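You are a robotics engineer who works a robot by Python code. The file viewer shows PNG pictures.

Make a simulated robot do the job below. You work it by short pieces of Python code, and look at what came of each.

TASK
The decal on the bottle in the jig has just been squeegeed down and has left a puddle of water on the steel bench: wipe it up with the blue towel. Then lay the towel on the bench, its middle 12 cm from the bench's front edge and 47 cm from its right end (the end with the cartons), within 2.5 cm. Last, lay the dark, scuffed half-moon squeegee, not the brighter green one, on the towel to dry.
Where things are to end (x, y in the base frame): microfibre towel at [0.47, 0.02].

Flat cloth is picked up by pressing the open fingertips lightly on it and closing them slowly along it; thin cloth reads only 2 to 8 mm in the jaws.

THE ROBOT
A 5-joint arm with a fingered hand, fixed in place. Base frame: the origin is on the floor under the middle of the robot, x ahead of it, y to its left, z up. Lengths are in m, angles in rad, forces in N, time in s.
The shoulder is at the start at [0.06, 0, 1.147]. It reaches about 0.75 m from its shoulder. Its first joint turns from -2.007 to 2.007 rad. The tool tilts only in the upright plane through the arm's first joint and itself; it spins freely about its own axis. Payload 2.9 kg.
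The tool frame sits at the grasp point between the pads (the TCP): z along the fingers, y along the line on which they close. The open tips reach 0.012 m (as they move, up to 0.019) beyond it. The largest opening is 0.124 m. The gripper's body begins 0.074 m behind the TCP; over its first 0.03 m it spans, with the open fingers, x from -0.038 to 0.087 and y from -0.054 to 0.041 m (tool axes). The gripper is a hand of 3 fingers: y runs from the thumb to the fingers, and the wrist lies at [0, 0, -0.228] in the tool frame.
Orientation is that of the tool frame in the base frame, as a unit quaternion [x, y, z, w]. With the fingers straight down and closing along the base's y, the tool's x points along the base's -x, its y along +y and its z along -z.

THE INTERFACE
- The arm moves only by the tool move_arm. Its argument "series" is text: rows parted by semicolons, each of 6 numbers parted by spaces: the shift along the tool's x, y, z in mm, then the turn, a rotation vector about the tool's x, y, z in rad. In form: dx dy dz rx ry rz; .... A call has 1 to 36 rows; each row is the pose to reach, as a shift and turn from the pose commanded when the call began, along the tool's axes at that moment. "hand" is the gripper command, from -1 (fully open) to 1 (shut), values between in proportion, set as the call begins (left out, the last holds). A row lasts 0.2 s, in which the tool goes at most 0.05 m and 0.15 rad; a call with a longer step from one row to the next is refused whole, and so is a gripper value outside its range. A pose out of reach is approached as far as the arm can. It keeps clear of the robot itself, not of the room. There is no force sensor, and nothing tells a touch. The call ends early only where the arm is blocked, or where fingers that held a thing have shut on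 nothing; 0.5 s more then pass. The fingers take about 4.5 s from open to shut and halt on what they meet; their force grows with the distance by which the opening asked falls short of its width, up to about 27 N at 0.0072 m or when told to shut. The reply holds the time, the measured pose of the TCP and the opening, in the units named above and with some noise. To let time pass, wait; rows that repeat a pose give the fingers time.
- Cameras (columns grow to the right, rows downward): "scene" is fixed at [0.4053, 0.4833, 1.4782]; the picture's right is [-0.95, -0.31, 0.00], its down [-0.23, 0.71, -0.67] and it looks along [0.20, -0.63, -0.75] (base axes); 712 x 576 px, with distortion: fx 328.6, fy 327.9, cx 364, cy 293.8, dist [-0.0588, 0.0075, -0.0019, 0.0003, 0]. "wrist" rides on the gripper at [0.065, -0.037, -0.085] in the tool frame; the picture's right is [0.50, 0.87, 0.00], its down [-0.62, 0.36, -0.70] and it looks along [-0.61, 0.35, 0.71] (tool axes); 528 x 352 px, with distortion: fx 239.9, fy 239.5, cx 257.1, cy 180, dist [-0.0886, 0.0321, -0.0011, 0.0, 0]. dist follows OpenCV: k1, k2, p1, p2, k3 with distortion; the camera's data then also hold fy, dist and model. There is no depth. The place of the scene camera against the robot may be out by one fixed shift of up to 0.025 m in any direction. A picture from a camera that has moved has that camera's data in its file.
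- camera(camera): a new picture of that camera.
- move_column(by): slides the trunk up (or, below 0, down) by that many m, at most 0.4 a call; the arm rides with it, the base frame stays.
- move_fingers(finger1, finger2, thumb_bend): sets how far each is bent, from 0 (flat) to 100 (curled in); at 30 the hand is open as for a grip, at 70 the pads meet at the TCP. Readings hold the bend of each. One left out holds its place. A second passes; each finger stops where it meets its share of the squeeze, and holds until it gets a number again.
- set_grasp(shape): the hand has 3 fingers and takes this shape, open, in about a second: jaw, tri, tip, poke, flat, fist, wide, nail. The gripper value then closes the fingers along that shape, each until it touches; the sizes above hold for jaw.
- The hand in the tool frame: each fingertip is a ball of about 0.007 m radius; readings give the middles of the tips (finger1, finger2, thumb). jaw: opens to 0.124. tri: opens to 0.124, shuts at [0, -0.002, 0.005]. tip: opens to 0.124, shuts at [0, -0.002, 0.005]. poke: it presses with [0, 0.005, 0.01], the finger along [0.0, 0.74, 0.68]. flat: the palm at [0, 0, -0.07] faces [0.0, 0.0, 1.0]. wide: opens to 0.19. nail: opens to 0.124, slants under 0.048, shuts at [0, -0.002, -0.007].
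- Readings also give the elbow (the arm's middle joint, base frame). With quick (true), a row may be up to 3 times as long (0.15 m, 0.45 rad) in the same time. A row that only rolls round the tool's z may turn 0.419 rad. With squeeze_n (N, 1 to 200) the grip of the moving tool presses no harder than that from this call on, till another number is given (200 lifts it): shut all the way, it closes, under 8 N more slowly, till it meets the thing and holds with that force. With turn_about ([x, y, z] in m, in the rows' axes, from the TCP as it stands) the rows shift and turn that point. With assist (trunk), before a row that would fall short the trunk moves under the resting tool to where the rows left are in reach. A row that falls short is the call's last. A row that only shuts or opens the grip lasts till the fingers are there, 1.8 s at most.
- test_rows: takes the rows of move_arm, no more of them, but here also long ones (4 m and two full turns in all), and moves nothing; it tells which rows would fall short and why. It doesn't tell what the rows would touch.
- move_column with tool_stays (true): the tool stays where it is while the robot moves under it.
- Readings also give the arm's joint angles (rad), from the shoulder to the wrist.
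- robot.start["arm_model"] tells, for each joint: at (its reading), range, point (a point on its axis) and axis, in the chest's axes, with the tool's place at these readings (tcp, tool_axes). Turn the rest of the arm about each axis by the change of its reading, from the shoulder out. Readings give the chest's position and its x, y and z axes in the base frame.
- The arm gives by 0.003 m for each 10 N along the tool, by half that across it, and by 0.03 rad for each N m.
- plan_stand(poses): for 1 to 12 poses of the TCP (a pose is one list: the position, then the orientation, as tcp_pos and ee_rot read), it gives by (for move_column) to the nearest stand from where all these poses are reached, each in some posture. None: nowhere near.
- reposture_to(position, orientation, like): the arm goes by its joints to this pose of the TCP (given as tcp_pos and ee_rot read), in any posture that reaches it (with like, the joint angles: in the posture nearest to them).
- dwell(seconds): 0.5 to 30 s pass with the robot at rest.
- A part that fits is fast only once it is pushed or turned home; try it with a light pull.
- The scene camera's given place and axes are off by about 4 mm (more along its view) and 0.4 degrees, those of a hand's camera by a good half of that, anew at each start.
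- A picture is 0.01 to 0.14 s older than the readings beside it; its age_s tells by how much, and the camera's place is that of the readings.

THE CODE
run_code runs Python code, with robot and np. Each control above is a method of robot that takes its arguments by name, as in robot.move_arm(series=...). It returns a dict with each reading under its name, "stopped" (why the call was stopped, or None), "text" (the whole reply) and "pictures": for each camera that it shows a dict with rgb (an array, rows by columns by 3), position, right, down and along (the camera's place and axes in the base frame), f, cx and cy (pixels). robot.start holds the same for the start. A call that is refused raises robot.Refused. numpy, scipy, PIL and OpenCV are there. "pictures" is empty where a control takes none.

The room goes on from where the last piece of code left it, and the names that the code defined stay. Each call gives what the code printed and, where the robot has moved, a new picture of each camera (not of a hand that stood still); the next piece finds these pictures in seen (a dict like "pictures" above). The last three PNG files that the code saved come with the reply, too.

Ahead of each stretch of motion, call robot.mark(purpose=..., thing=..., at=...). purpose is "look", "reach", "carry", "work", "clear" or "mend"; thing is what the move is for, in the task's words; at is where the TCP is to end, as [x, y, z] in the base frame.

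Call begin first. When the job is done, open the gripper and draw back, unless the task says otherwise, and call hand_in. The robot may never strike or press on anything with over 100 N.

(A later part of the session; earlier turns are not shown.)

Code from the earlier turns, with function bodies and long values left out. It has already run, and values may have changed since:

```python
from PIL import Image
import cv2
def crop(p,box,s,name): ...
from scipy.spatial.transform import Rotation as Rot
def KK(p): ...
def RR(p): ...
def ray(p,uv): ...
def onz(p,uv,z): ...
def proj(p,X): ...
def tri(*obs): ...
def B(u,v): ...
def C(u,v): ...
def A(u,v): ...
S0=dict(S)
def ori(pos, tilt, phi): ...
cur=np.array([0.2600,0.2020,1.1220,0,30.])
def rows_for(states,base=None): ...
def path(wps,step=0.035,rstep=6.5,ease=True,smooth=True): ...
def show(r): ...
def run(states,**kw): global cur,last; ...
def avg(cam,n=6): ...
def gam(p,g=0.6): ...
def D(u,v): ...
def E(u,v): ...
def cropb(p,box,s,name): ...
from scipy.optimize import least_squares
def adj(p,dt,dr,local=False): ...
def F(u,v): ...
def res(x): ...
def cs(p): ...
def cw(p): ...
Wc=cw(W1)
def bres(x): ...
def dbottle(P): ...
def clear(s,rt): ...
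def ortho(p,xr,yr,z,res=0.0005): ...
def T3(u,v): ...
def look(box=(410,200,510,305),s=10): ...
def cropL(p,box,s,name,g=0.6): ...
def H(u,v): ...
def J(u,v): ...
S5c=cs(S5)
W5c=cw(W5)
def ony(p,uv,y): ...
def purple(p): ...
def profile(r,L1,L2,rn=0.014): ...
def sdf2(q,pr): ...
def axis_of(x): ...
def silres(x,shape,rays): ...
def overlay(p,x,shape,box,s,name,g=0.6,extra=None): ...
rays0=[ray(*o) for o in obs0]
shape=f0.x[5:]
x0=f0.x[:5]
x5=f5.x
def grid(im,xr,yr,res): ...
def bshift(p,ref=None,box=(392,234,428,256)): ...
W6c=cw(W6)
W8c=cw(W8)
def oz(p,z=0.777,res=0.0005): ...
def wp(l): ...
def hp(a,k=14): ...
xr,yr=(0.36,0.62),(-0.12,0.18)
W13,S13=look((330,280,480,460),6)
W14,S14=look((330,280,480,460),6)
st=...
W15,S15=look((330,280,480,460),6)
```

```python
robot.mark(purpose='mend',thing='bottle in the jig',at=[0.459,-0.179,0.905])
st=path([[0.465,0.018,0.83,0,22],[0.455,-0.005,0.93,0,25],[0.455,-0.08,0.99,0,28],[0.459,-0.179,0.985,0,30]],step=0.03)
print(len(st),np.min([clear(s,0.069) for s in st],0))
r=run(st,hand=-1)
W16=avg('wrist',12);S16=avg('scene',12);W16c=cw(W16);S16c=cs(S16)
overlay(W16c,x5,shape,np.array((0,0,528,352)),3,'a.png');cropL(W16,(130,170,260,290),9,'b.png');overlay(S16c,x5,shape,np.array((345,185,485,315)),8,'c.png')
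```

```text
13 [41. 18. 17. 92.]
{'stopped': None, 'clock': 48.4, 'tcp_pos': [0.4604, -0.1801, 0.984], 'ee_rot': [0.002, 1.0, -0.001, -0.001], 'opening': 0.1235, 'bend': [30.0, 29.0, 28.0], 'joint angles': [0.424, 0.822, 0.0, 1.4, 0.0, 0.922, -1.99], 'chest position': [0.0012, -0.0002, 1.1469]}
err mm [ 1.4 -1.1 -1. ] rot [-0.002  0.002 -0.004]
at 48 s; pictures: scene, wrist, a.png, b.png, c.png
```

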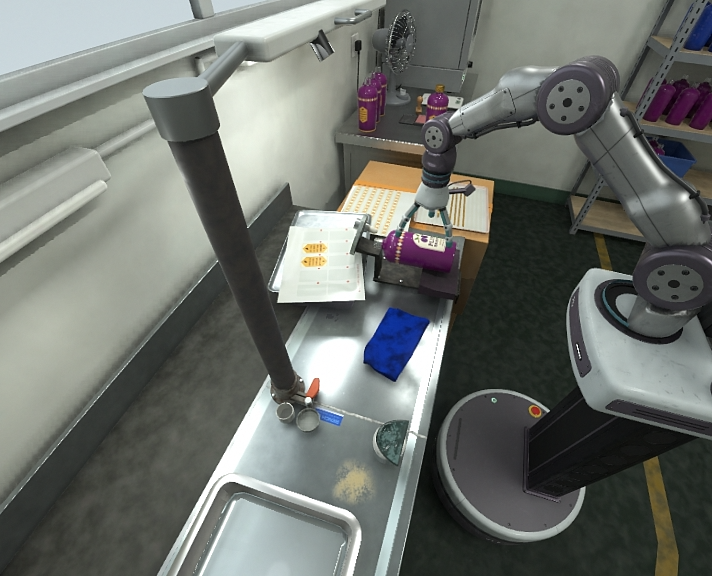

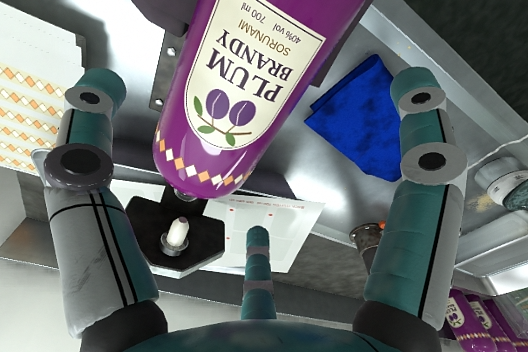

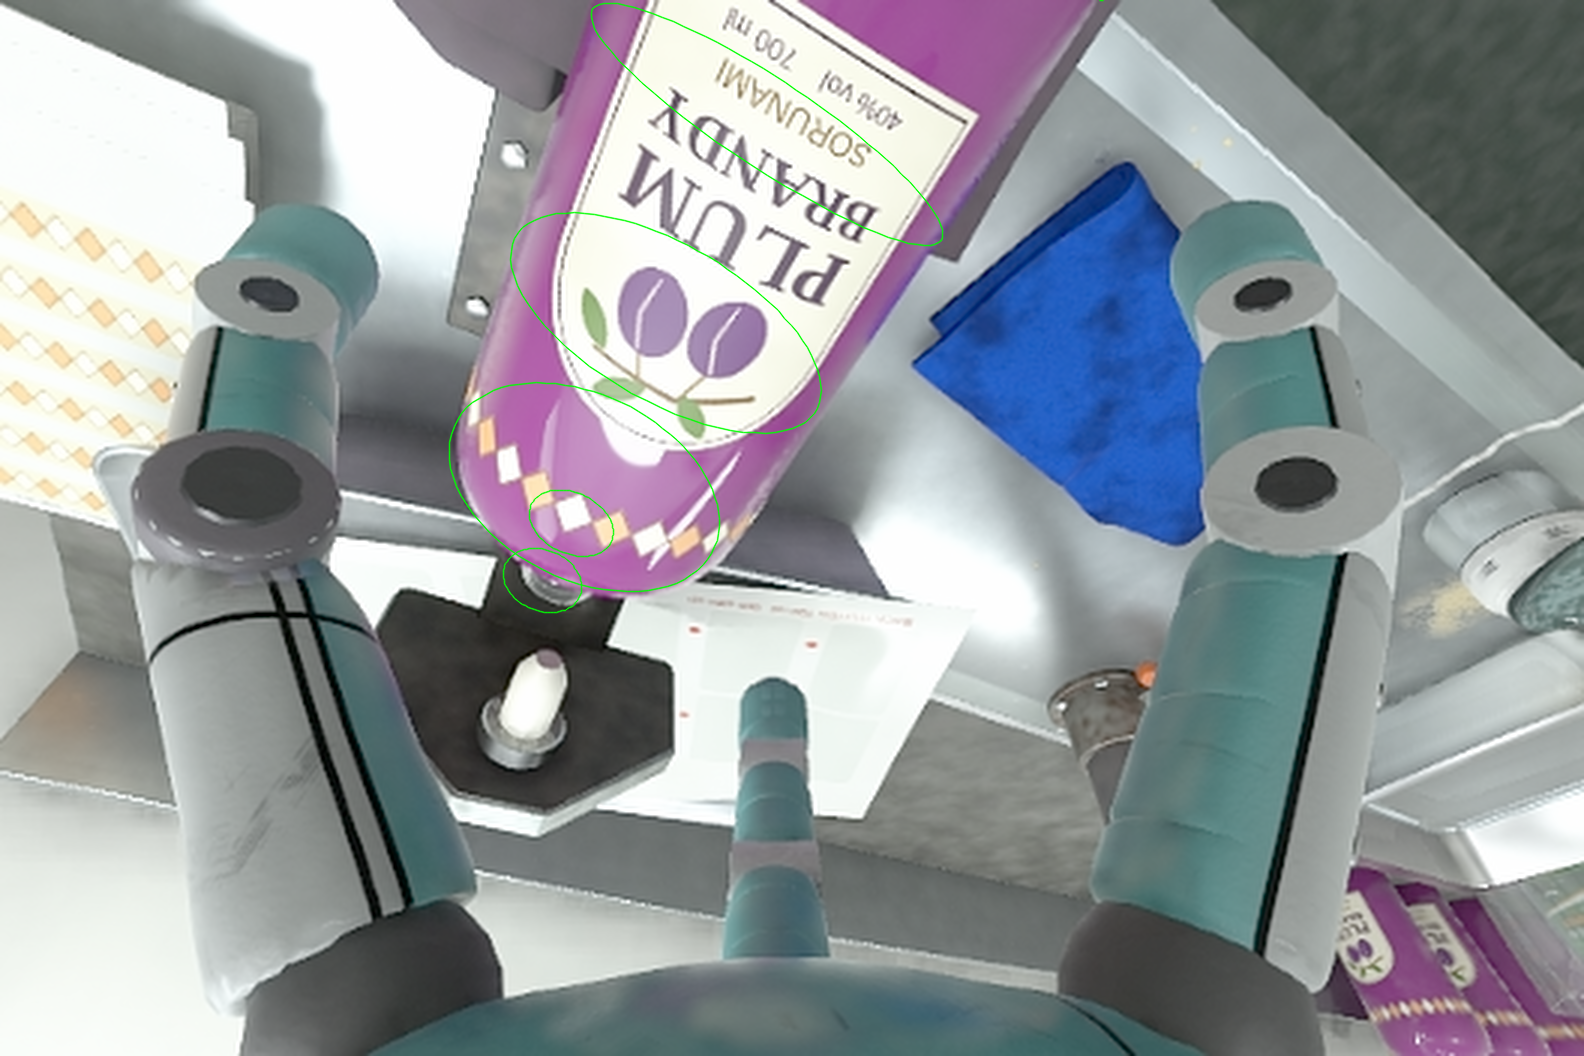

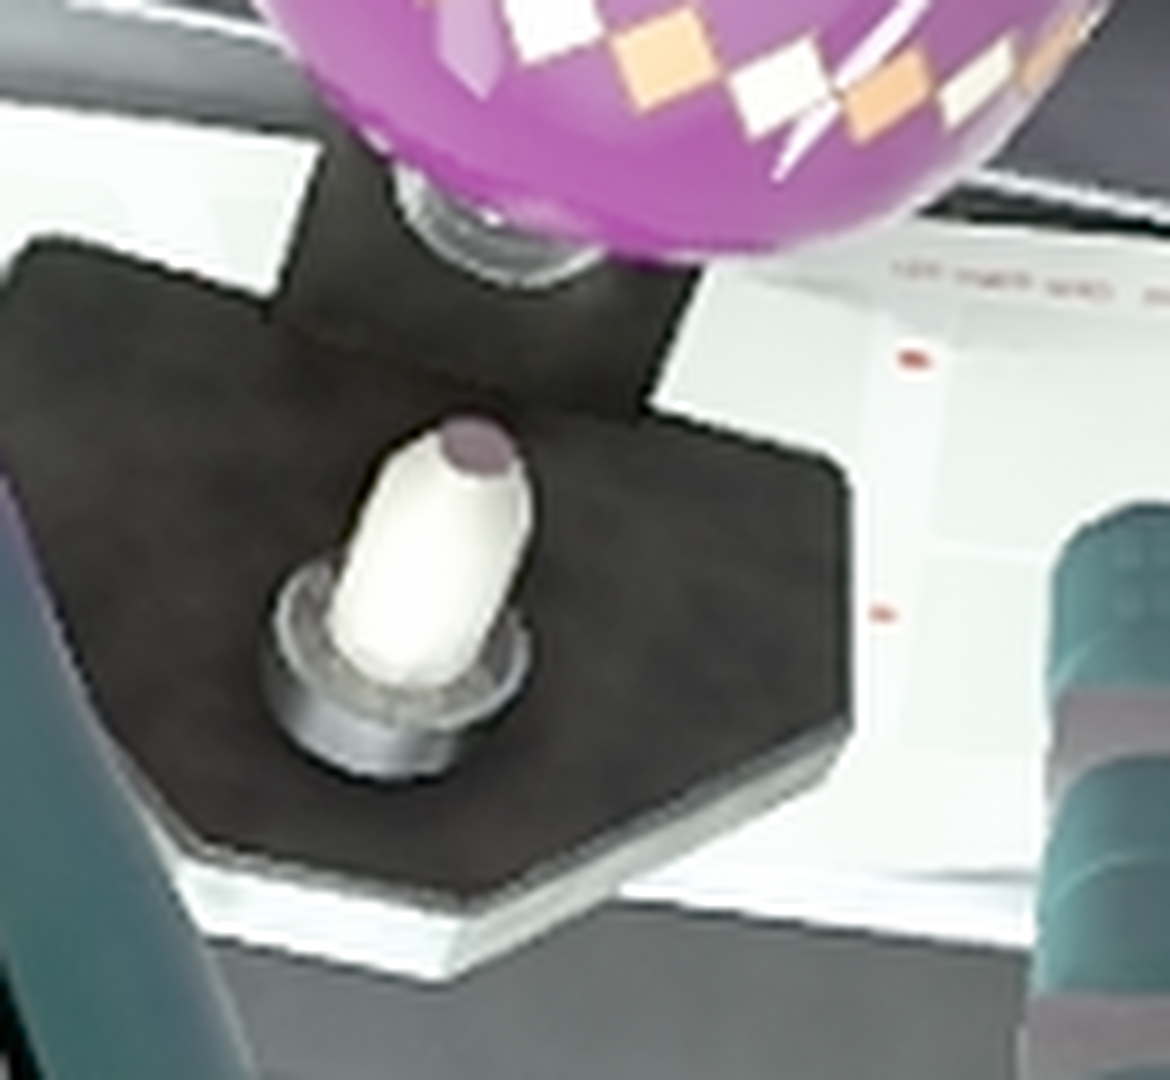

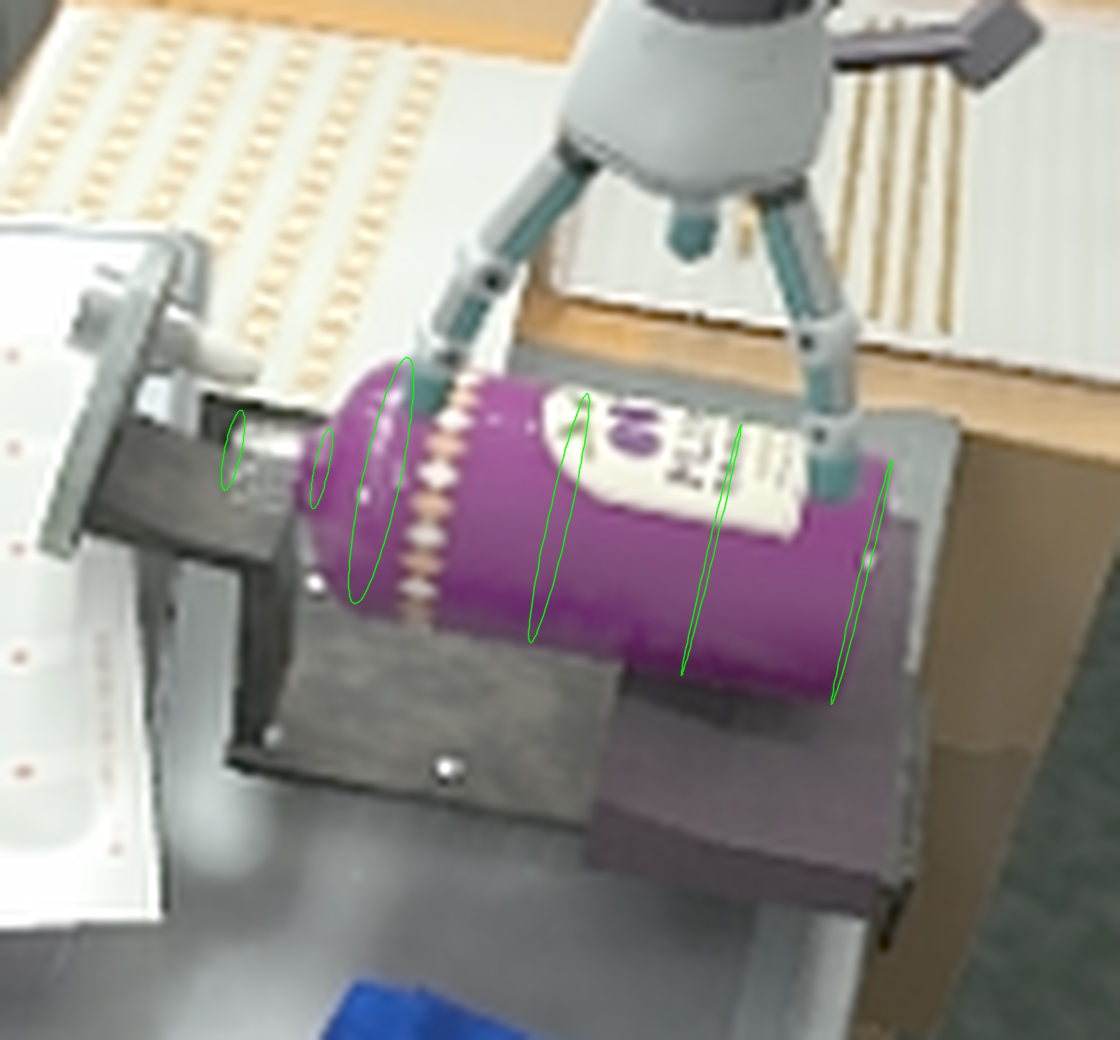

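```python
def Q(u,v):return(130+u/9-.5,170+v/9-.5)
S16=avg('scene',24);S16c=cs(S16)
im=Image.new('RGB',(1600,900))
im.paste(cropL(S16,(355,215,395,260),20,None,1.0),(0,0));im.paste(cropL(S0,(355,215,395,260),20,None,1.0),(800,0));im.save('a.png')
print('tip',tri((S16c,H(320,312)),(W16c,Q(478,447))))
print('collar',tri((S16c,H(228,280)),(W16c,Q(402,640))),tri((Wc,J(505,745)),(W16c,Q(402,640))))
print('mouth',tri((S16c,H(295,432)),(W16c,Q(510,195))))
print('plate corners',tri((Wc,J(642,865)),(W16c,Q(478,903))),tri((Wc,J(460,922)),(W16c,Q(200,845))),tri((Wc,J(775,277)),(W16c,Q(838,462)),(W8c,T3(180,900))))
print('label c1',tri((S16c,H(992,522)),(W16c,T3(982,115)),(W5c,T3(192,803))))
print('plum1',tri((S16c,H(795,400)),(W16c,T3(728,338)),(W5c,T3(130,950))))
obs5=[(S5c,H(*u)) for u in[(560,637),(700,664),(850,694),(620,316),(800,350),(1060,412),(1110,440),(1110,490),(500,298),(450,322),(415,370),(400,555),(440,605)]]+[(W5c,T3(*u)) for u in[(10,362),(110,353),(220,362),(310,397),(360,438),(170,1035),(100,1012),(40,970)]]
obs5+=[(W16c,T3(*u)) for u in[(588,10),(560,105),(520,235),(480,360),(456,450),(480,520),(530,567),(600,598),(680,588),(735,545),(800,448),(880,328),(960,210),(1095,15)]]+[(W6c,T3(*u)) for u in[(250,420),(272,560),(280,650),(215,265),(100,188)]]
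rays5=[ray(*o) for o in obs5]
ff=least_squares(lambda x:np.r_[silres(x[:5],x[10:],rays0),silres(x[5:10],x[10:],rays5)],np.r_[x0,x5,shape],x_scale=([.001]*3+[.01]*2)*2+[.001]*3,loss='soft_l1')
x0,x5,shape=ff.x[:5],ff.x[5:10],ff.x[10:];print(ff.x.round(4),ff.fun[len(rays0):].round(1))
for s_ in (0.185,0.208): print(s_,'orig',(x0[:3]+s_*axis_of(x0)).round(4),'now',(x5[:3]+s_*axis_of(x5)).round(4))
```

```text
tip (array([ 0.5809, -0.1882,  0.9414]), [0.0016, 0.0016])
collar (array([ 0.6058, -0.1862,  0.9487]), [0.0002, 0.0002]) (array([ 0.6044, -0.1857,  0.9515]), [0.0021, 0.0021])
mouth (array([ 0.5877, -0.19  ,  0.9009]), [0.0001, 0.0001])
plate corners (array([ 0.6072, -0.1721,  0.9736]), [0.0001, 0.0001]) (array([ 0.6081, -0.1993,  0.9738]), [0.0002, 0.0002]) (array([ 0.6271, -0.1329,  0.8927]), [0.0007, 0.0003, 0.0007])
label c1 (array([ 0.4051, -0.1702,  0.9345]), [0.0004, 0.0003, 0.0005])
plum1 (array([ 0.4591, -0.1888,  0.9433]), [0.0014, 0.001, 0.002])
[ 0.4018 -0.1977  0.8968  0.0593  0.2592  0.3797 -0.1963  0.9017  0.0261
  0.0166  0.0414  0.1553  0.1801] [ 1.1  0.4 -0.1  0.7  1.1 -1.5 -1.5  0.2  0.4  0.4 -0.2 -0.6  0.  -0.7
 -0.2  0.2 -0.2 -0.1 -1.1  0.2  0.2  0.1 -0.3 -0.3  0.3  0.5 -0.8 -1.4
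 -0.3 -0.3  1.2  0.7  0.1 -0.2 -0.2 -0.  -1.  -3.2  0.6 -0.3]
0.185 orig [ 0.5806 -0.1871  0.9432] now [ 0.5646 -0.1914  0.9047]
0.208 orig [ 0.6028 -0.1858  0.9489] now [ 0.5876 -0.1908  0.9051]
at 48 s; pictures: a.png
```

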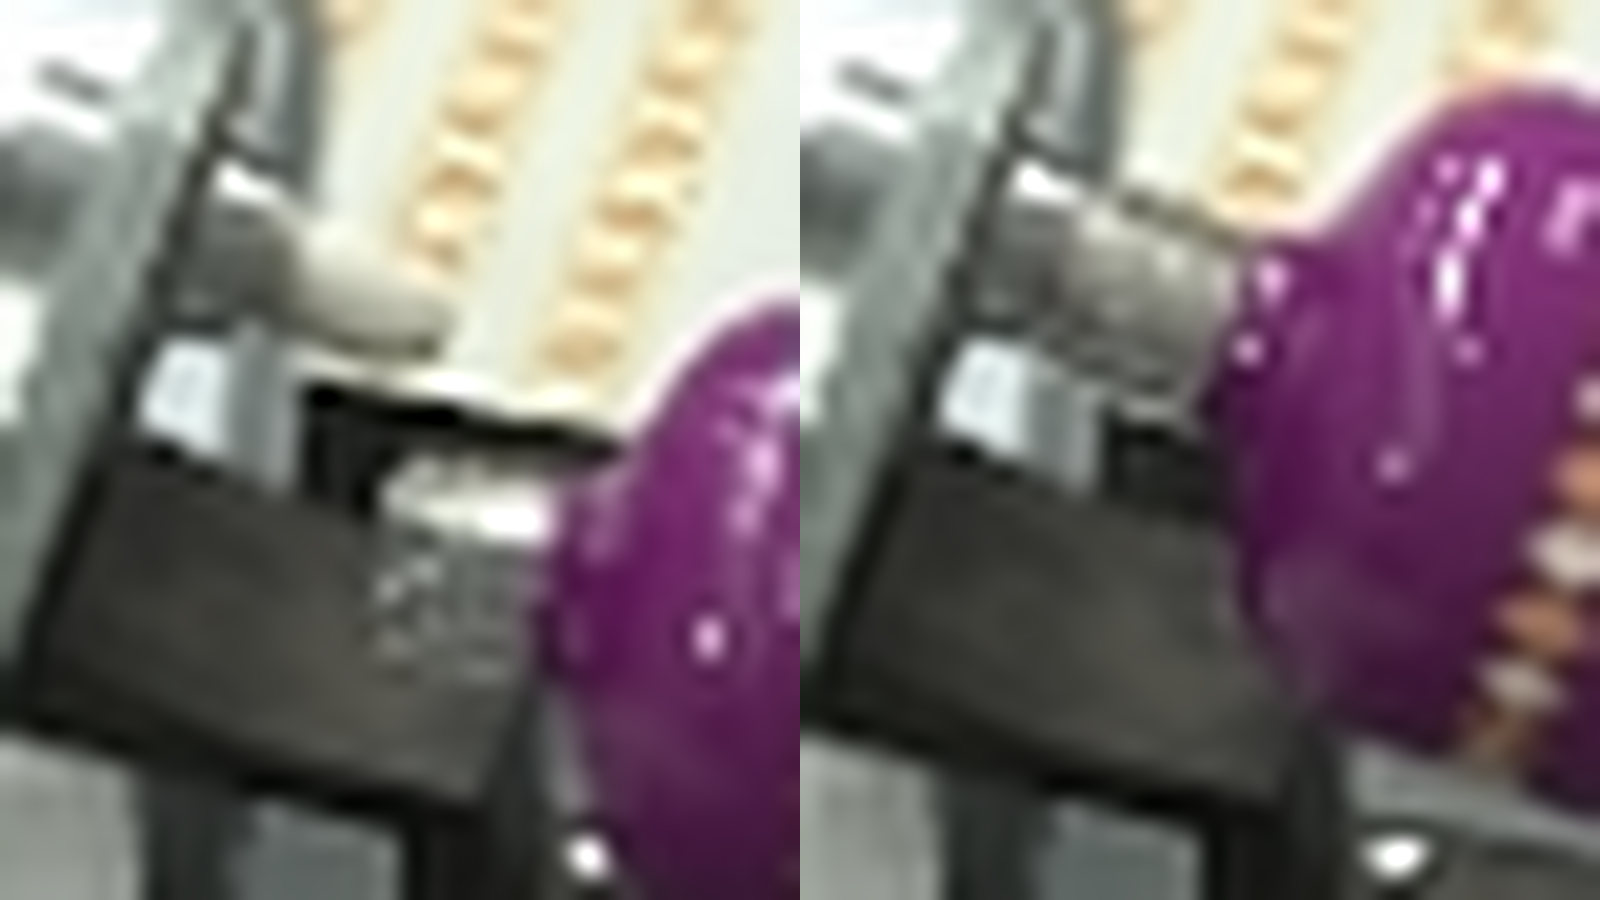

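```python
r=robot.set_grasp(shape='wide');show(r);print(r['fingertips'])
st=path([[0.461,-0.178,0.95,0,31],[0.462,-0.178,0.900,0,31.6]],step=0.014)
r=run(st,hand=-0.6);print(r['fingertips'])
W17,S17=look((345,185,485,315),8)
```

```text
{'stopped': None, 'clock': 49.3, 'tcp_pos': [0.4605, -0.18, 0.984], 'ee_rot': [0.002, 1.0, -0.001, -0.001], 'opening': 0.1874, 'bend': [0.0, 0.0, 1.0], 'joint angles': [0.424, 0.82, 0.0, 1.4, 0.0, 0.922, -1.99], 'chest position': [0.0012, -0.0002, 1.1469]}
[[0.0874, 0.0501, -0.0186], [-0.087, 0.0498, -0.0185], [0.0004, -0.1011, -0.0177]]
{'stopped': None, 'clock': 51.3, 'tcp_pos': [0.4638, -0.178, 0.899], 'ee_rot': [-0.011, 1.0, 0.001, -0.003], 'opening': 0.1501, 'bend': [16.0, 16.0, 11.0], 'joint angles': [0.419, 1.009, 0.0, 1.408, 0.0, 0.73, -2.011], 'chest position': [0.0014, -0.0004, 1.1469]}
err mm [ 1.8  0.  -1. ] rot [ 0.002  0.006 -0.006]
[[0.0708, 0.0411, -0.0034], [-0.0711, 0.0405, -0.0025], [0.0, -0.0817, -0.0044]]
cam err mm [ 1.4 -0.8 -0.7]
at 51 s; pictures: scene, wrist, a.png, b.png
```

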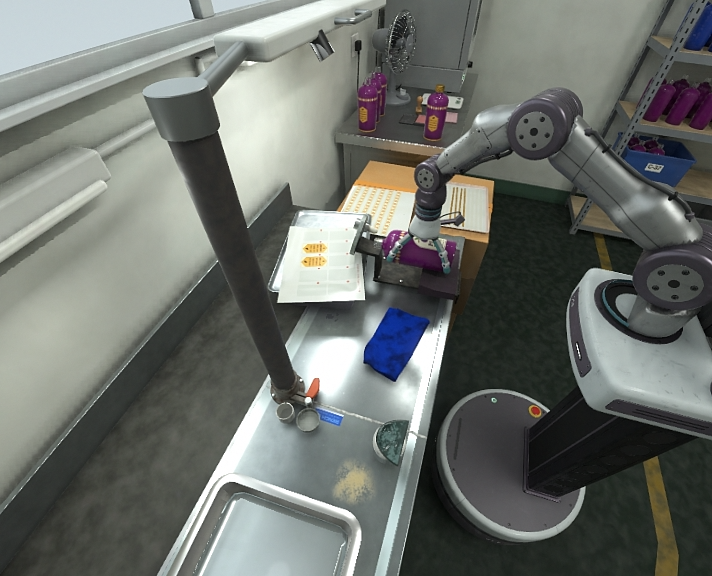

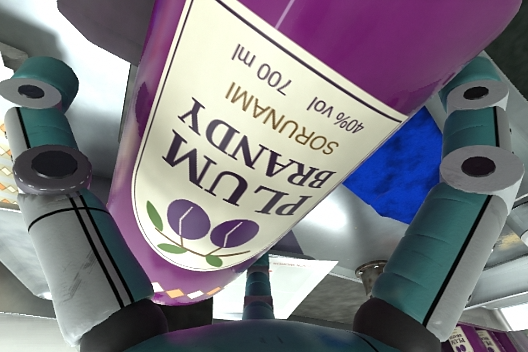

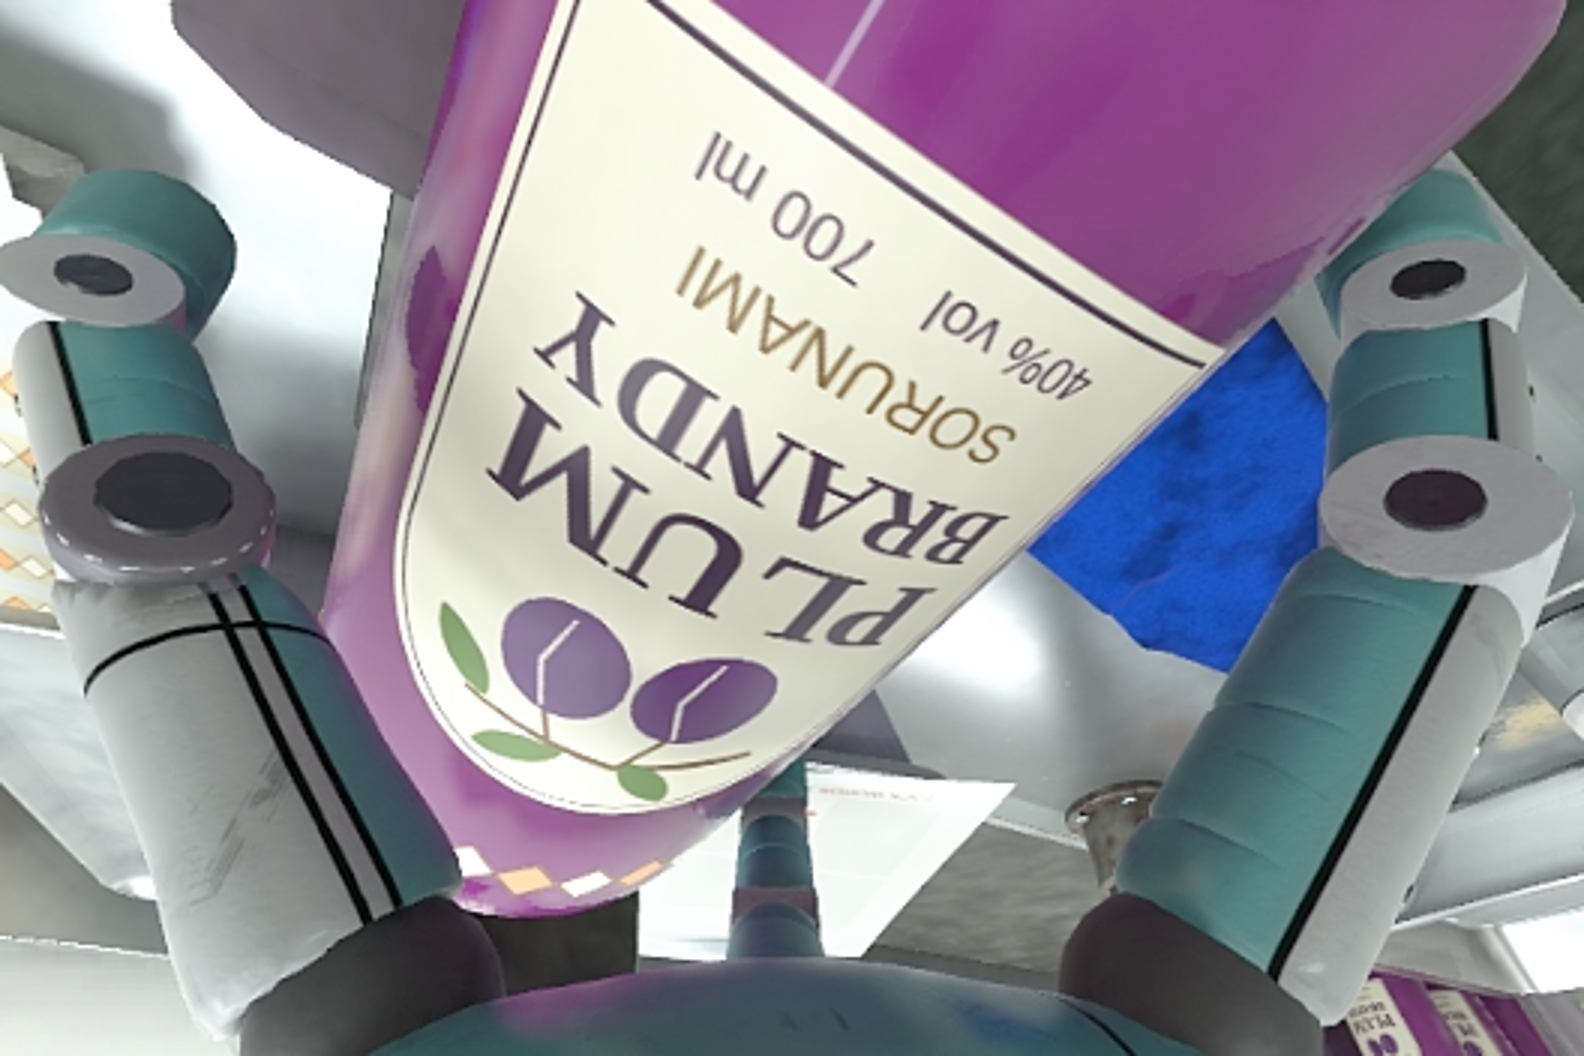

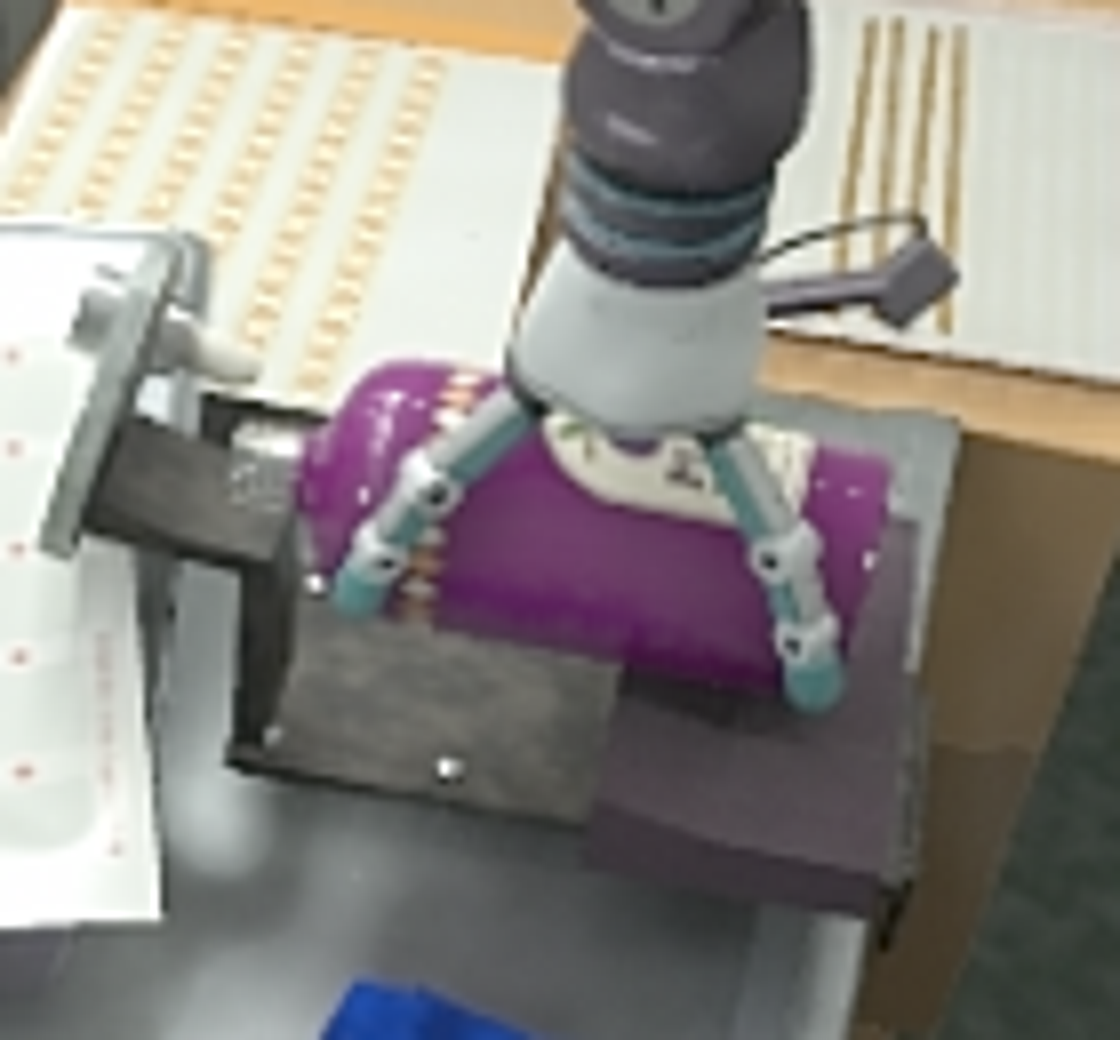

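```python
r=run(np.array([cur]*2),hand=1,squeeze_n=24);print(r['fingertips'])
W18,S18=look((345,185,485,315),8)
```

```text
{'stopped': None, 'clock': 54.0, 'tcp_pos': [0.4631, -0.1773, 0.9014], 'ee_rot': [-0.015, 1.0, 0.001, -0.003], 'opening': 0.1084, 'bend': [40.0, 41.0, 35.0], 'joint angles': [0.417, 1.007, 0.0, 1.41, 0.0, 0.731, -2.018], 'chest position': [0.0012, 0.0003, 1.1469]}
err mm [1.1 0.7 1.4] rot [0.002 0.006 0.002]
[[0.045, 0.0264, 0.0079], [-0.0451, 0.026, 0.0076], [0.0003, -0.0656, 0.0037]]
cam err mm [ 0.6 -1.2 -0.6]
at 54 s; pictures: scene, wrist, a.png, b.png
```

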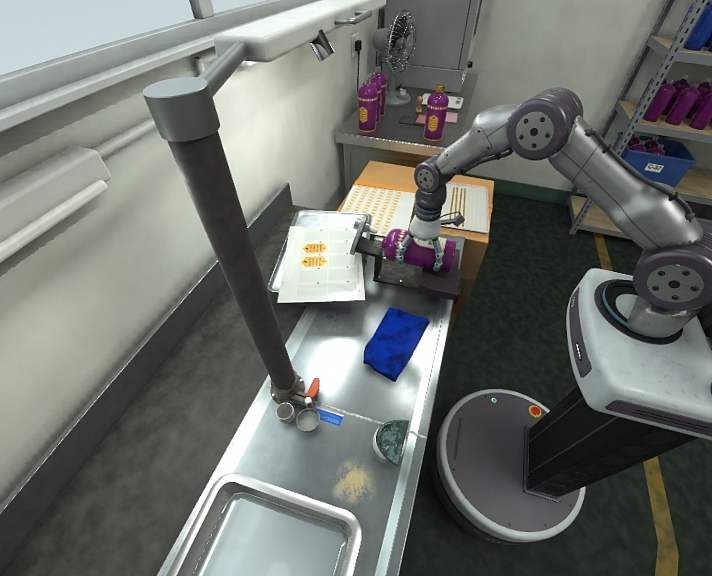

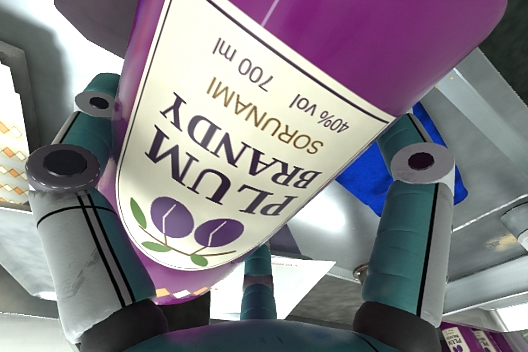

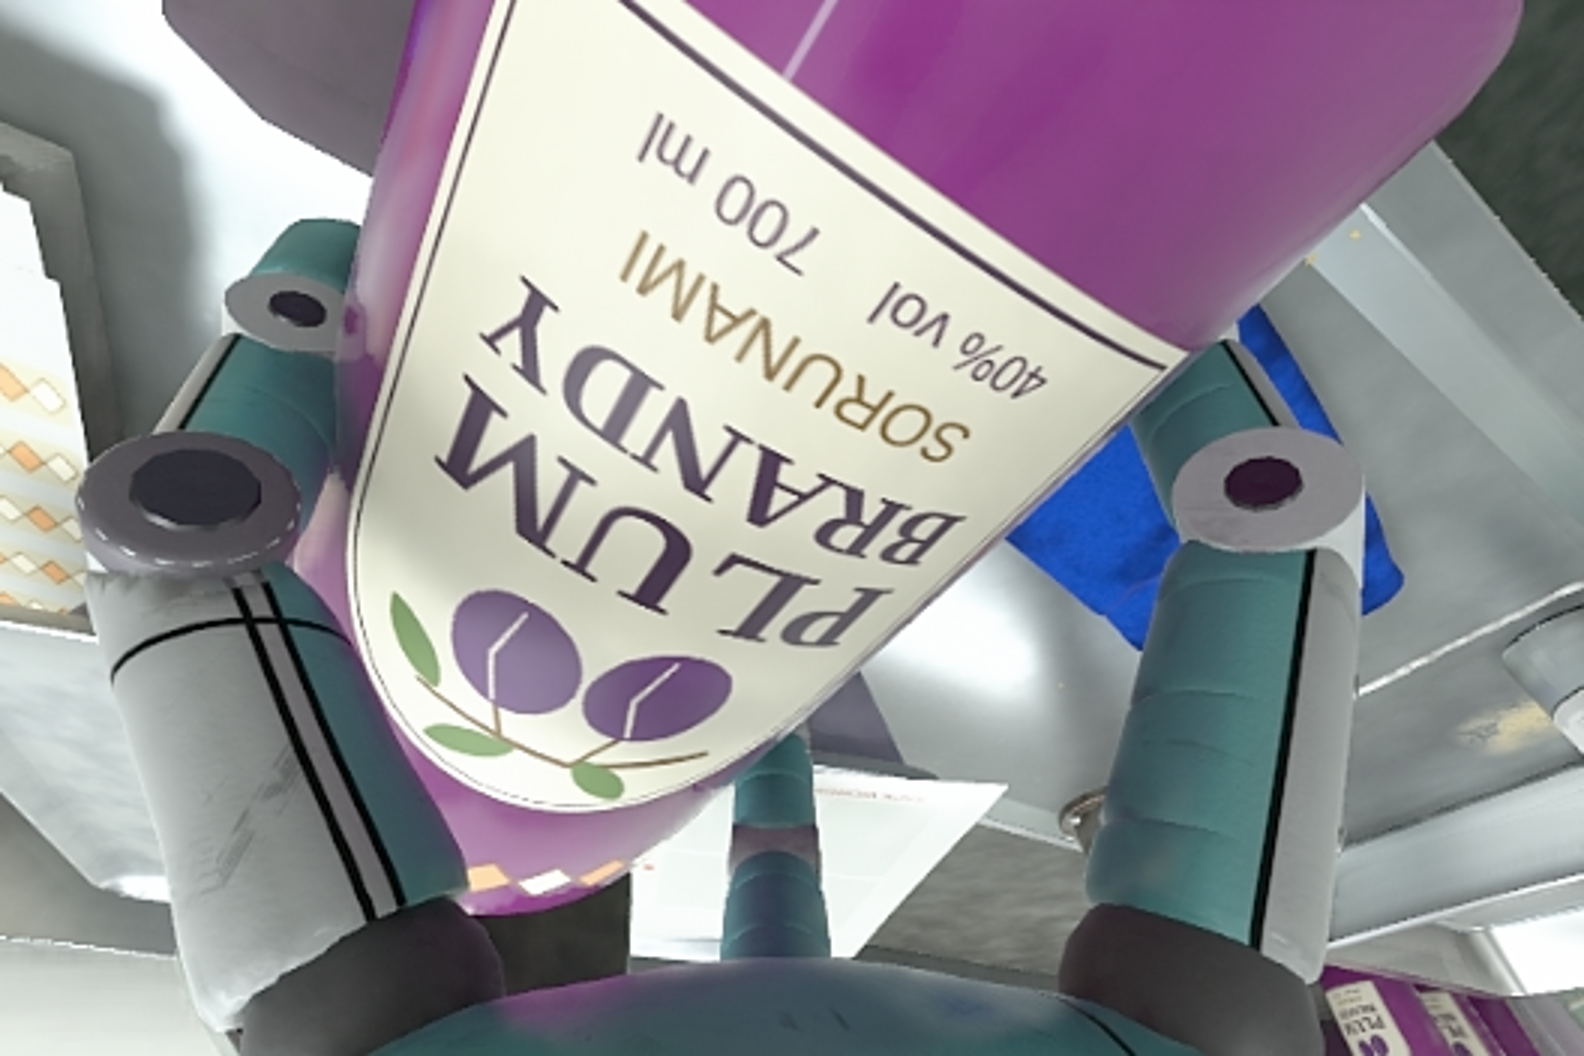

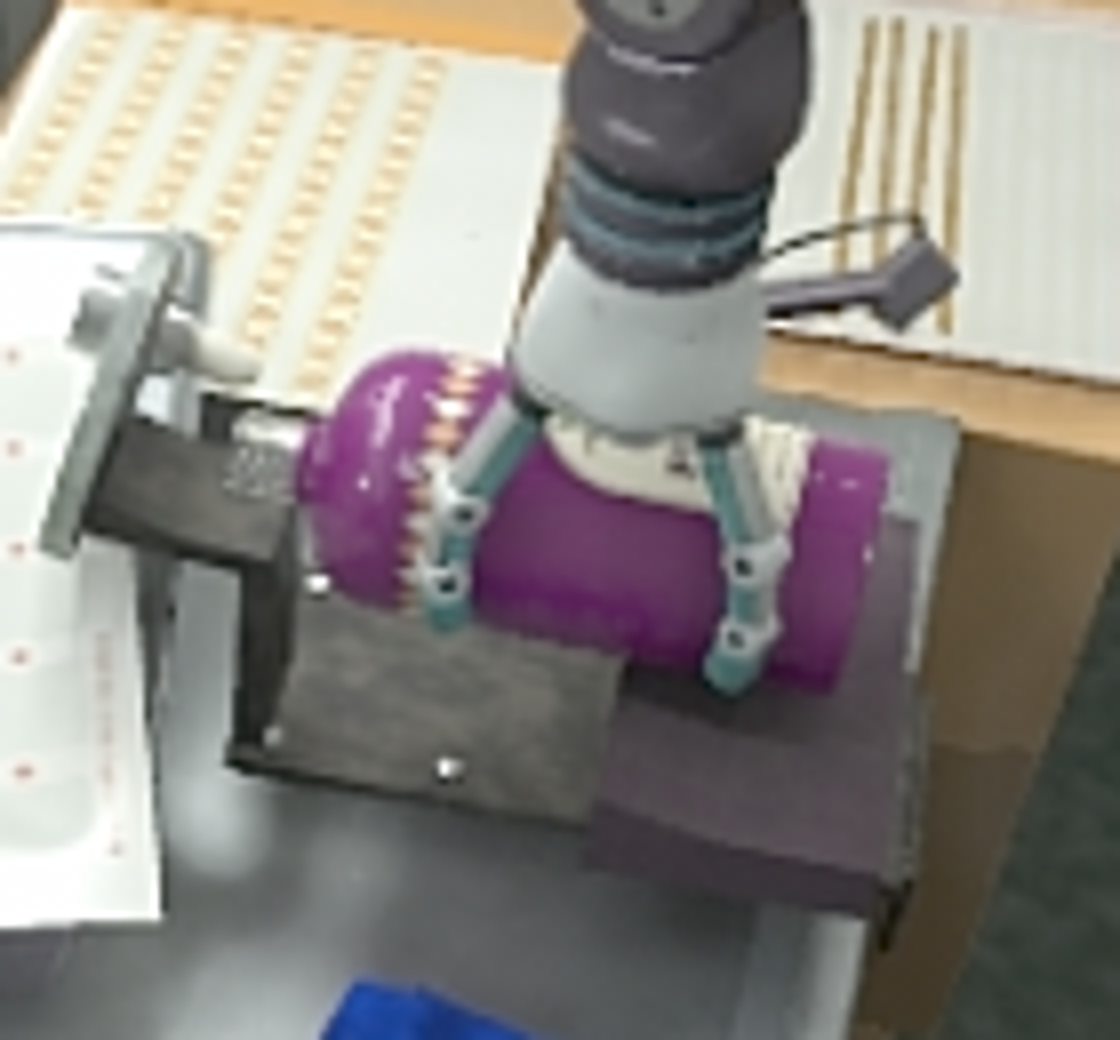

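```python
W17c=cw(W17);W18c=cw(W18)
o17=[(W17c,T3(*u)) for u in[(462,10),(420,190),(375,380),(335,550),(1440,160),(1310,280),(1240,345),(1030,550),(880,685),(520,918),(610,903),(680,855),(1562,20),(1520,85)]]
rays5b=rays5+[ray(*o) for o in o17]
f5=least_squares(lambda x:silres(x,shape,rays5b),x5,x_scale=[.001]*3+[.01]*2,loss='soft_l1');print(f5.x.round(4),f5.fun[-14:].round(1));x5=f5.x
def gray(p): return np.clip(np.asarray(p['rgb'])[...,1],0,255).astype(np.uint8)
mask=np.zeros((352,528),np.uint8)
cv2.fillPoly(mask,[np.array([T3(*u) for u in[(600,20),(700,20),(1190,345),(1000,540),(790,735),(650,880),(500,895),(480,800),(430,600),(440,440)]]).astype(np.int32)],255)
f17=cv2.goodFeaturesToTrack(gray(W17),200,0.03,6,mask=mask)[:,0]
def hitcyl(p,uv,x,r):
    o,d=ray(p,uv);a=axis_of(x);v=o-x[:3];vp=v-(v@a)*a;dp=d-(d@a)*a
    A_=dp@dp;B_=vp@dp;C_=vp@vp-r*r;D_=B_*B_-A_*C_
    return o+d*(-B_-np.sqrt(max(D_,0)))/A_
P17=np.array([hitcyl(W17c,tuple(u),x5,shape[0]) for u in f17])
cen=x5[:3]+0.1*axis_of(x5)
def track(p,prev,fprev):
    f,ok,e=cv2.calcOpticalFlowPyrLK(gray(prev),gray(p),fprev.astype(np.float32),None,winSize=(19,19),maxLevel=3)
    return f,ok[:,0]>0
def solvepose(p,f,ok,init):
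    s=least_squares(lambda x:(proj(p,Rot.from_rotvec(x[3:]).apply(P17[ok]-cen)+cen+x[:3])-f[ok]).ravel(),init,loss='cauchy',f_scale=0.7,x_scale=[.001]*3+[.01]*3)
    print('median px',np.median(abs(s.fun)).round(2),ok.sum());return s.x
f18,ok=track(W18,W17,f17)
s=least_squares(lambda x:(proj(W18c,Rot.from_rotvec(x[3:]).apply(P17[ok]-cen)+cen+x[:3])-f18[ok]).ravel(),np.zeros(6),loss='soft_l1')
T18=solvepose(W18c,f18,ok,s.x);print(T18[:3].round(4),np.degrees(T18[3:]).round(2))
tip=tri((S16c,(376.65,230.75)),(W16c,Q(478,447)));col=tri((S16c,(368,227.75)),(W16c,Q(402,640)));mo=tri((S16c,(373.4,242.6)),(W16c,Q(510,195)))
print(tip,col,mo,x5[:3]+0.208*axis_of(x5))
def rollof(x,P):
    a=axis_of(x);e=np.cross([0,0,1],a);e/=np.linalg.norm(e);u=np.cross(a,e);v=P-x[:3];return np.degrees(np.arctan2(v@e,v@u)).round(1),(v@a).round(4)
print(rollof(x0,np.array([0.42,-0.1597,0.9225])),rollof(x5,np.array([0.4051,-0.1702,0.9345])))
```

```text
[ 0.3802 -0.1969  0.9002  0.0282  0.0232] [-0.5 -0.5 -0.3  0.4 -0.6 -0.6 -0.7  0.  -0.  -1.2 -0.7 -0.7 -1.2 -0.8]
median px 0.08 169
[-0.     -0.0048  0.0005] [ 0.18  0.23 -1.07]
(array([ 0.5806, -0.1882,  0.9415]), [0.0015, 0.0015]) (array([ 0.6041, -0.1862,  0.949 ]), [0.0004, 0.0004]) (array([ 0.5891, -0.19  ,  0.9002]), [0.0004, 0.0004]) [ 0.58810586 -0.19101583  0.90501874]
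(np.float64(61.9), np.float64(0.0262)) (np.float64(37.6), np.float64(0.0264))
at 54 s; pictures: none, as the robot has not moved
```

```python
mouth17=np.array([0.5885,-0.1907,0.9025]);ax17=mouth17-x5[:3];LB=np.linalg.norm(ax17);ax17/=LB
def bpose(T):
    R=Rot.from_rotvec(T[3:]);return R.apply(mouth17-cen)+cen+T[:3],R.apply(ax17)
def inhand(T):
    m,a=bpose(T);R=ori(cur[:3],cur[3],cur[4]);return R.T@(m-cur[:3]),R.T@a
def tcp_for(m,a,ih):
    a=np.array(a,float);a/=np.linalg.norm(a)
    def f(s):
        R=ori(s[:3],s[3],s[4]);return np.r_[(s[:3]+R@ih[0]-m)*1000,(R@ih[1]-a)*200]
    return least_squares(f,cur,x_scale=[.001]*3+[1,1]).x
ih=inhand(T18);print(bpose(T18),ih)
wps=[tcp_for(np.array(m),a,ih) for m,a in [((0.584,-0.196,0.912),(1,0.015,0.02)),((0.573,-0.193,0.922),(1,0.035,0.09)),((0.573,-0.1887,0.9405),(1,0.058,0.21))]]
print(np.round(wps,4))
st=path(wps,step=0.005,rstep=2.0);print(len(st))
r=run(st);print(r['fingertips'])
W19=avg('wrist',12);S19=avg('scene',20);W19c=cw(W19)
f19,ok=track(W19,W18,f18)
def fitT(pc,f,ok,T):
    s=least_squares(lambda x:(proj(pc,Rot.from_rotvec(x[3:]).apply(P17[ok]-cen)+cen+x[:3])-f[ok]).ravel(),T,loss='soft_l1',x_scale=[.001]*3+[.01]*3)
    T=solvepose(pc,f,ok,s.x);m,a=bpose(T);print('T',T[:3].round(4),np.degrees(T[3:]).round(2),'mouth',m.round(4),'axis',(a/a[0]).round(3),'foot',(m-LB*a).round(4));return T
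T19=fitT(W19c,f19,ok,T18)
def neckpic(Sx):
    im=Image.new('RGB',(1600,900))
    for i,q in enumerate((Sx,S0)):
        a=np.array(cropL(q,(355,212,405,262),16,None,0.8))
        p1=(np.array([368,227.75])+.5-[355,212])*16;p2=(np.array([376.65,230.75])+.5-[355,212])*16
        cv2.line(a,tuple(int(v) for v in p1),tuple(int(v) for v in p1+(p2-p1)*3),(0,255,0),1,cv2.LINE_AA)
        im.paste(Image.fromarray(a),(800*i,0))
    im.save('a.png')
neckpic(S19);crop(gam(W19,0.7),(0,0,528,352),3,'b.png')
```

```text
(array([ 0.58851092, -0.19753966,  0.90259383]), array([0.99991508, 0.01091995, 0.00711219])) (array([-0.12591602, -0.02306443, -0.00259383]), array([-0.99983013, -0.01700358, -0.00711219]))
[[ 0.4575 -0.177   0.9077  0.8135 31.829 ]
 [ 0.4468 -0.1766  0.9081  5.2862 32.8645]
 [ 0.4492 -0.1752  0.9108 12.8476 33.6601]]
9
{'stopped': None, 'clock': 56.7, 'tcp_pos': [0.4496, -0.1746, 0.9115], 'ee_rot': [-0.029, 0.994, -0.048, 0.098], 'opening': 0.1039, 'bend': [43.0, 43.0, 36.0], 'joint angles': [0.424, 0.843, 0.0, 1.815, 0.0, 0.264, -2.054], 'chest position': [0.0017, -0.0005, 1.1469]}
err mm [0.4 0.6 0.7] rot [ 0.003  0.005 -0.005]
[[0.0422, 0.0236, 0.008], [-0.0421, 0.0236, 0.0076], [-0.0001, -0.0676, 0.0028]]
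median px 0.13 169
T [-0.0136 -0.0005  0.0156] [ -5.98 -11.78   0.91] mouth [ 0.5726 -0.1884  0.9397] axis [1.    0.058 0.216] foot [ 0.3693 -0.2003  0.8958]
at 57 s; pictures: scene, wrist, a.png, b.png
```

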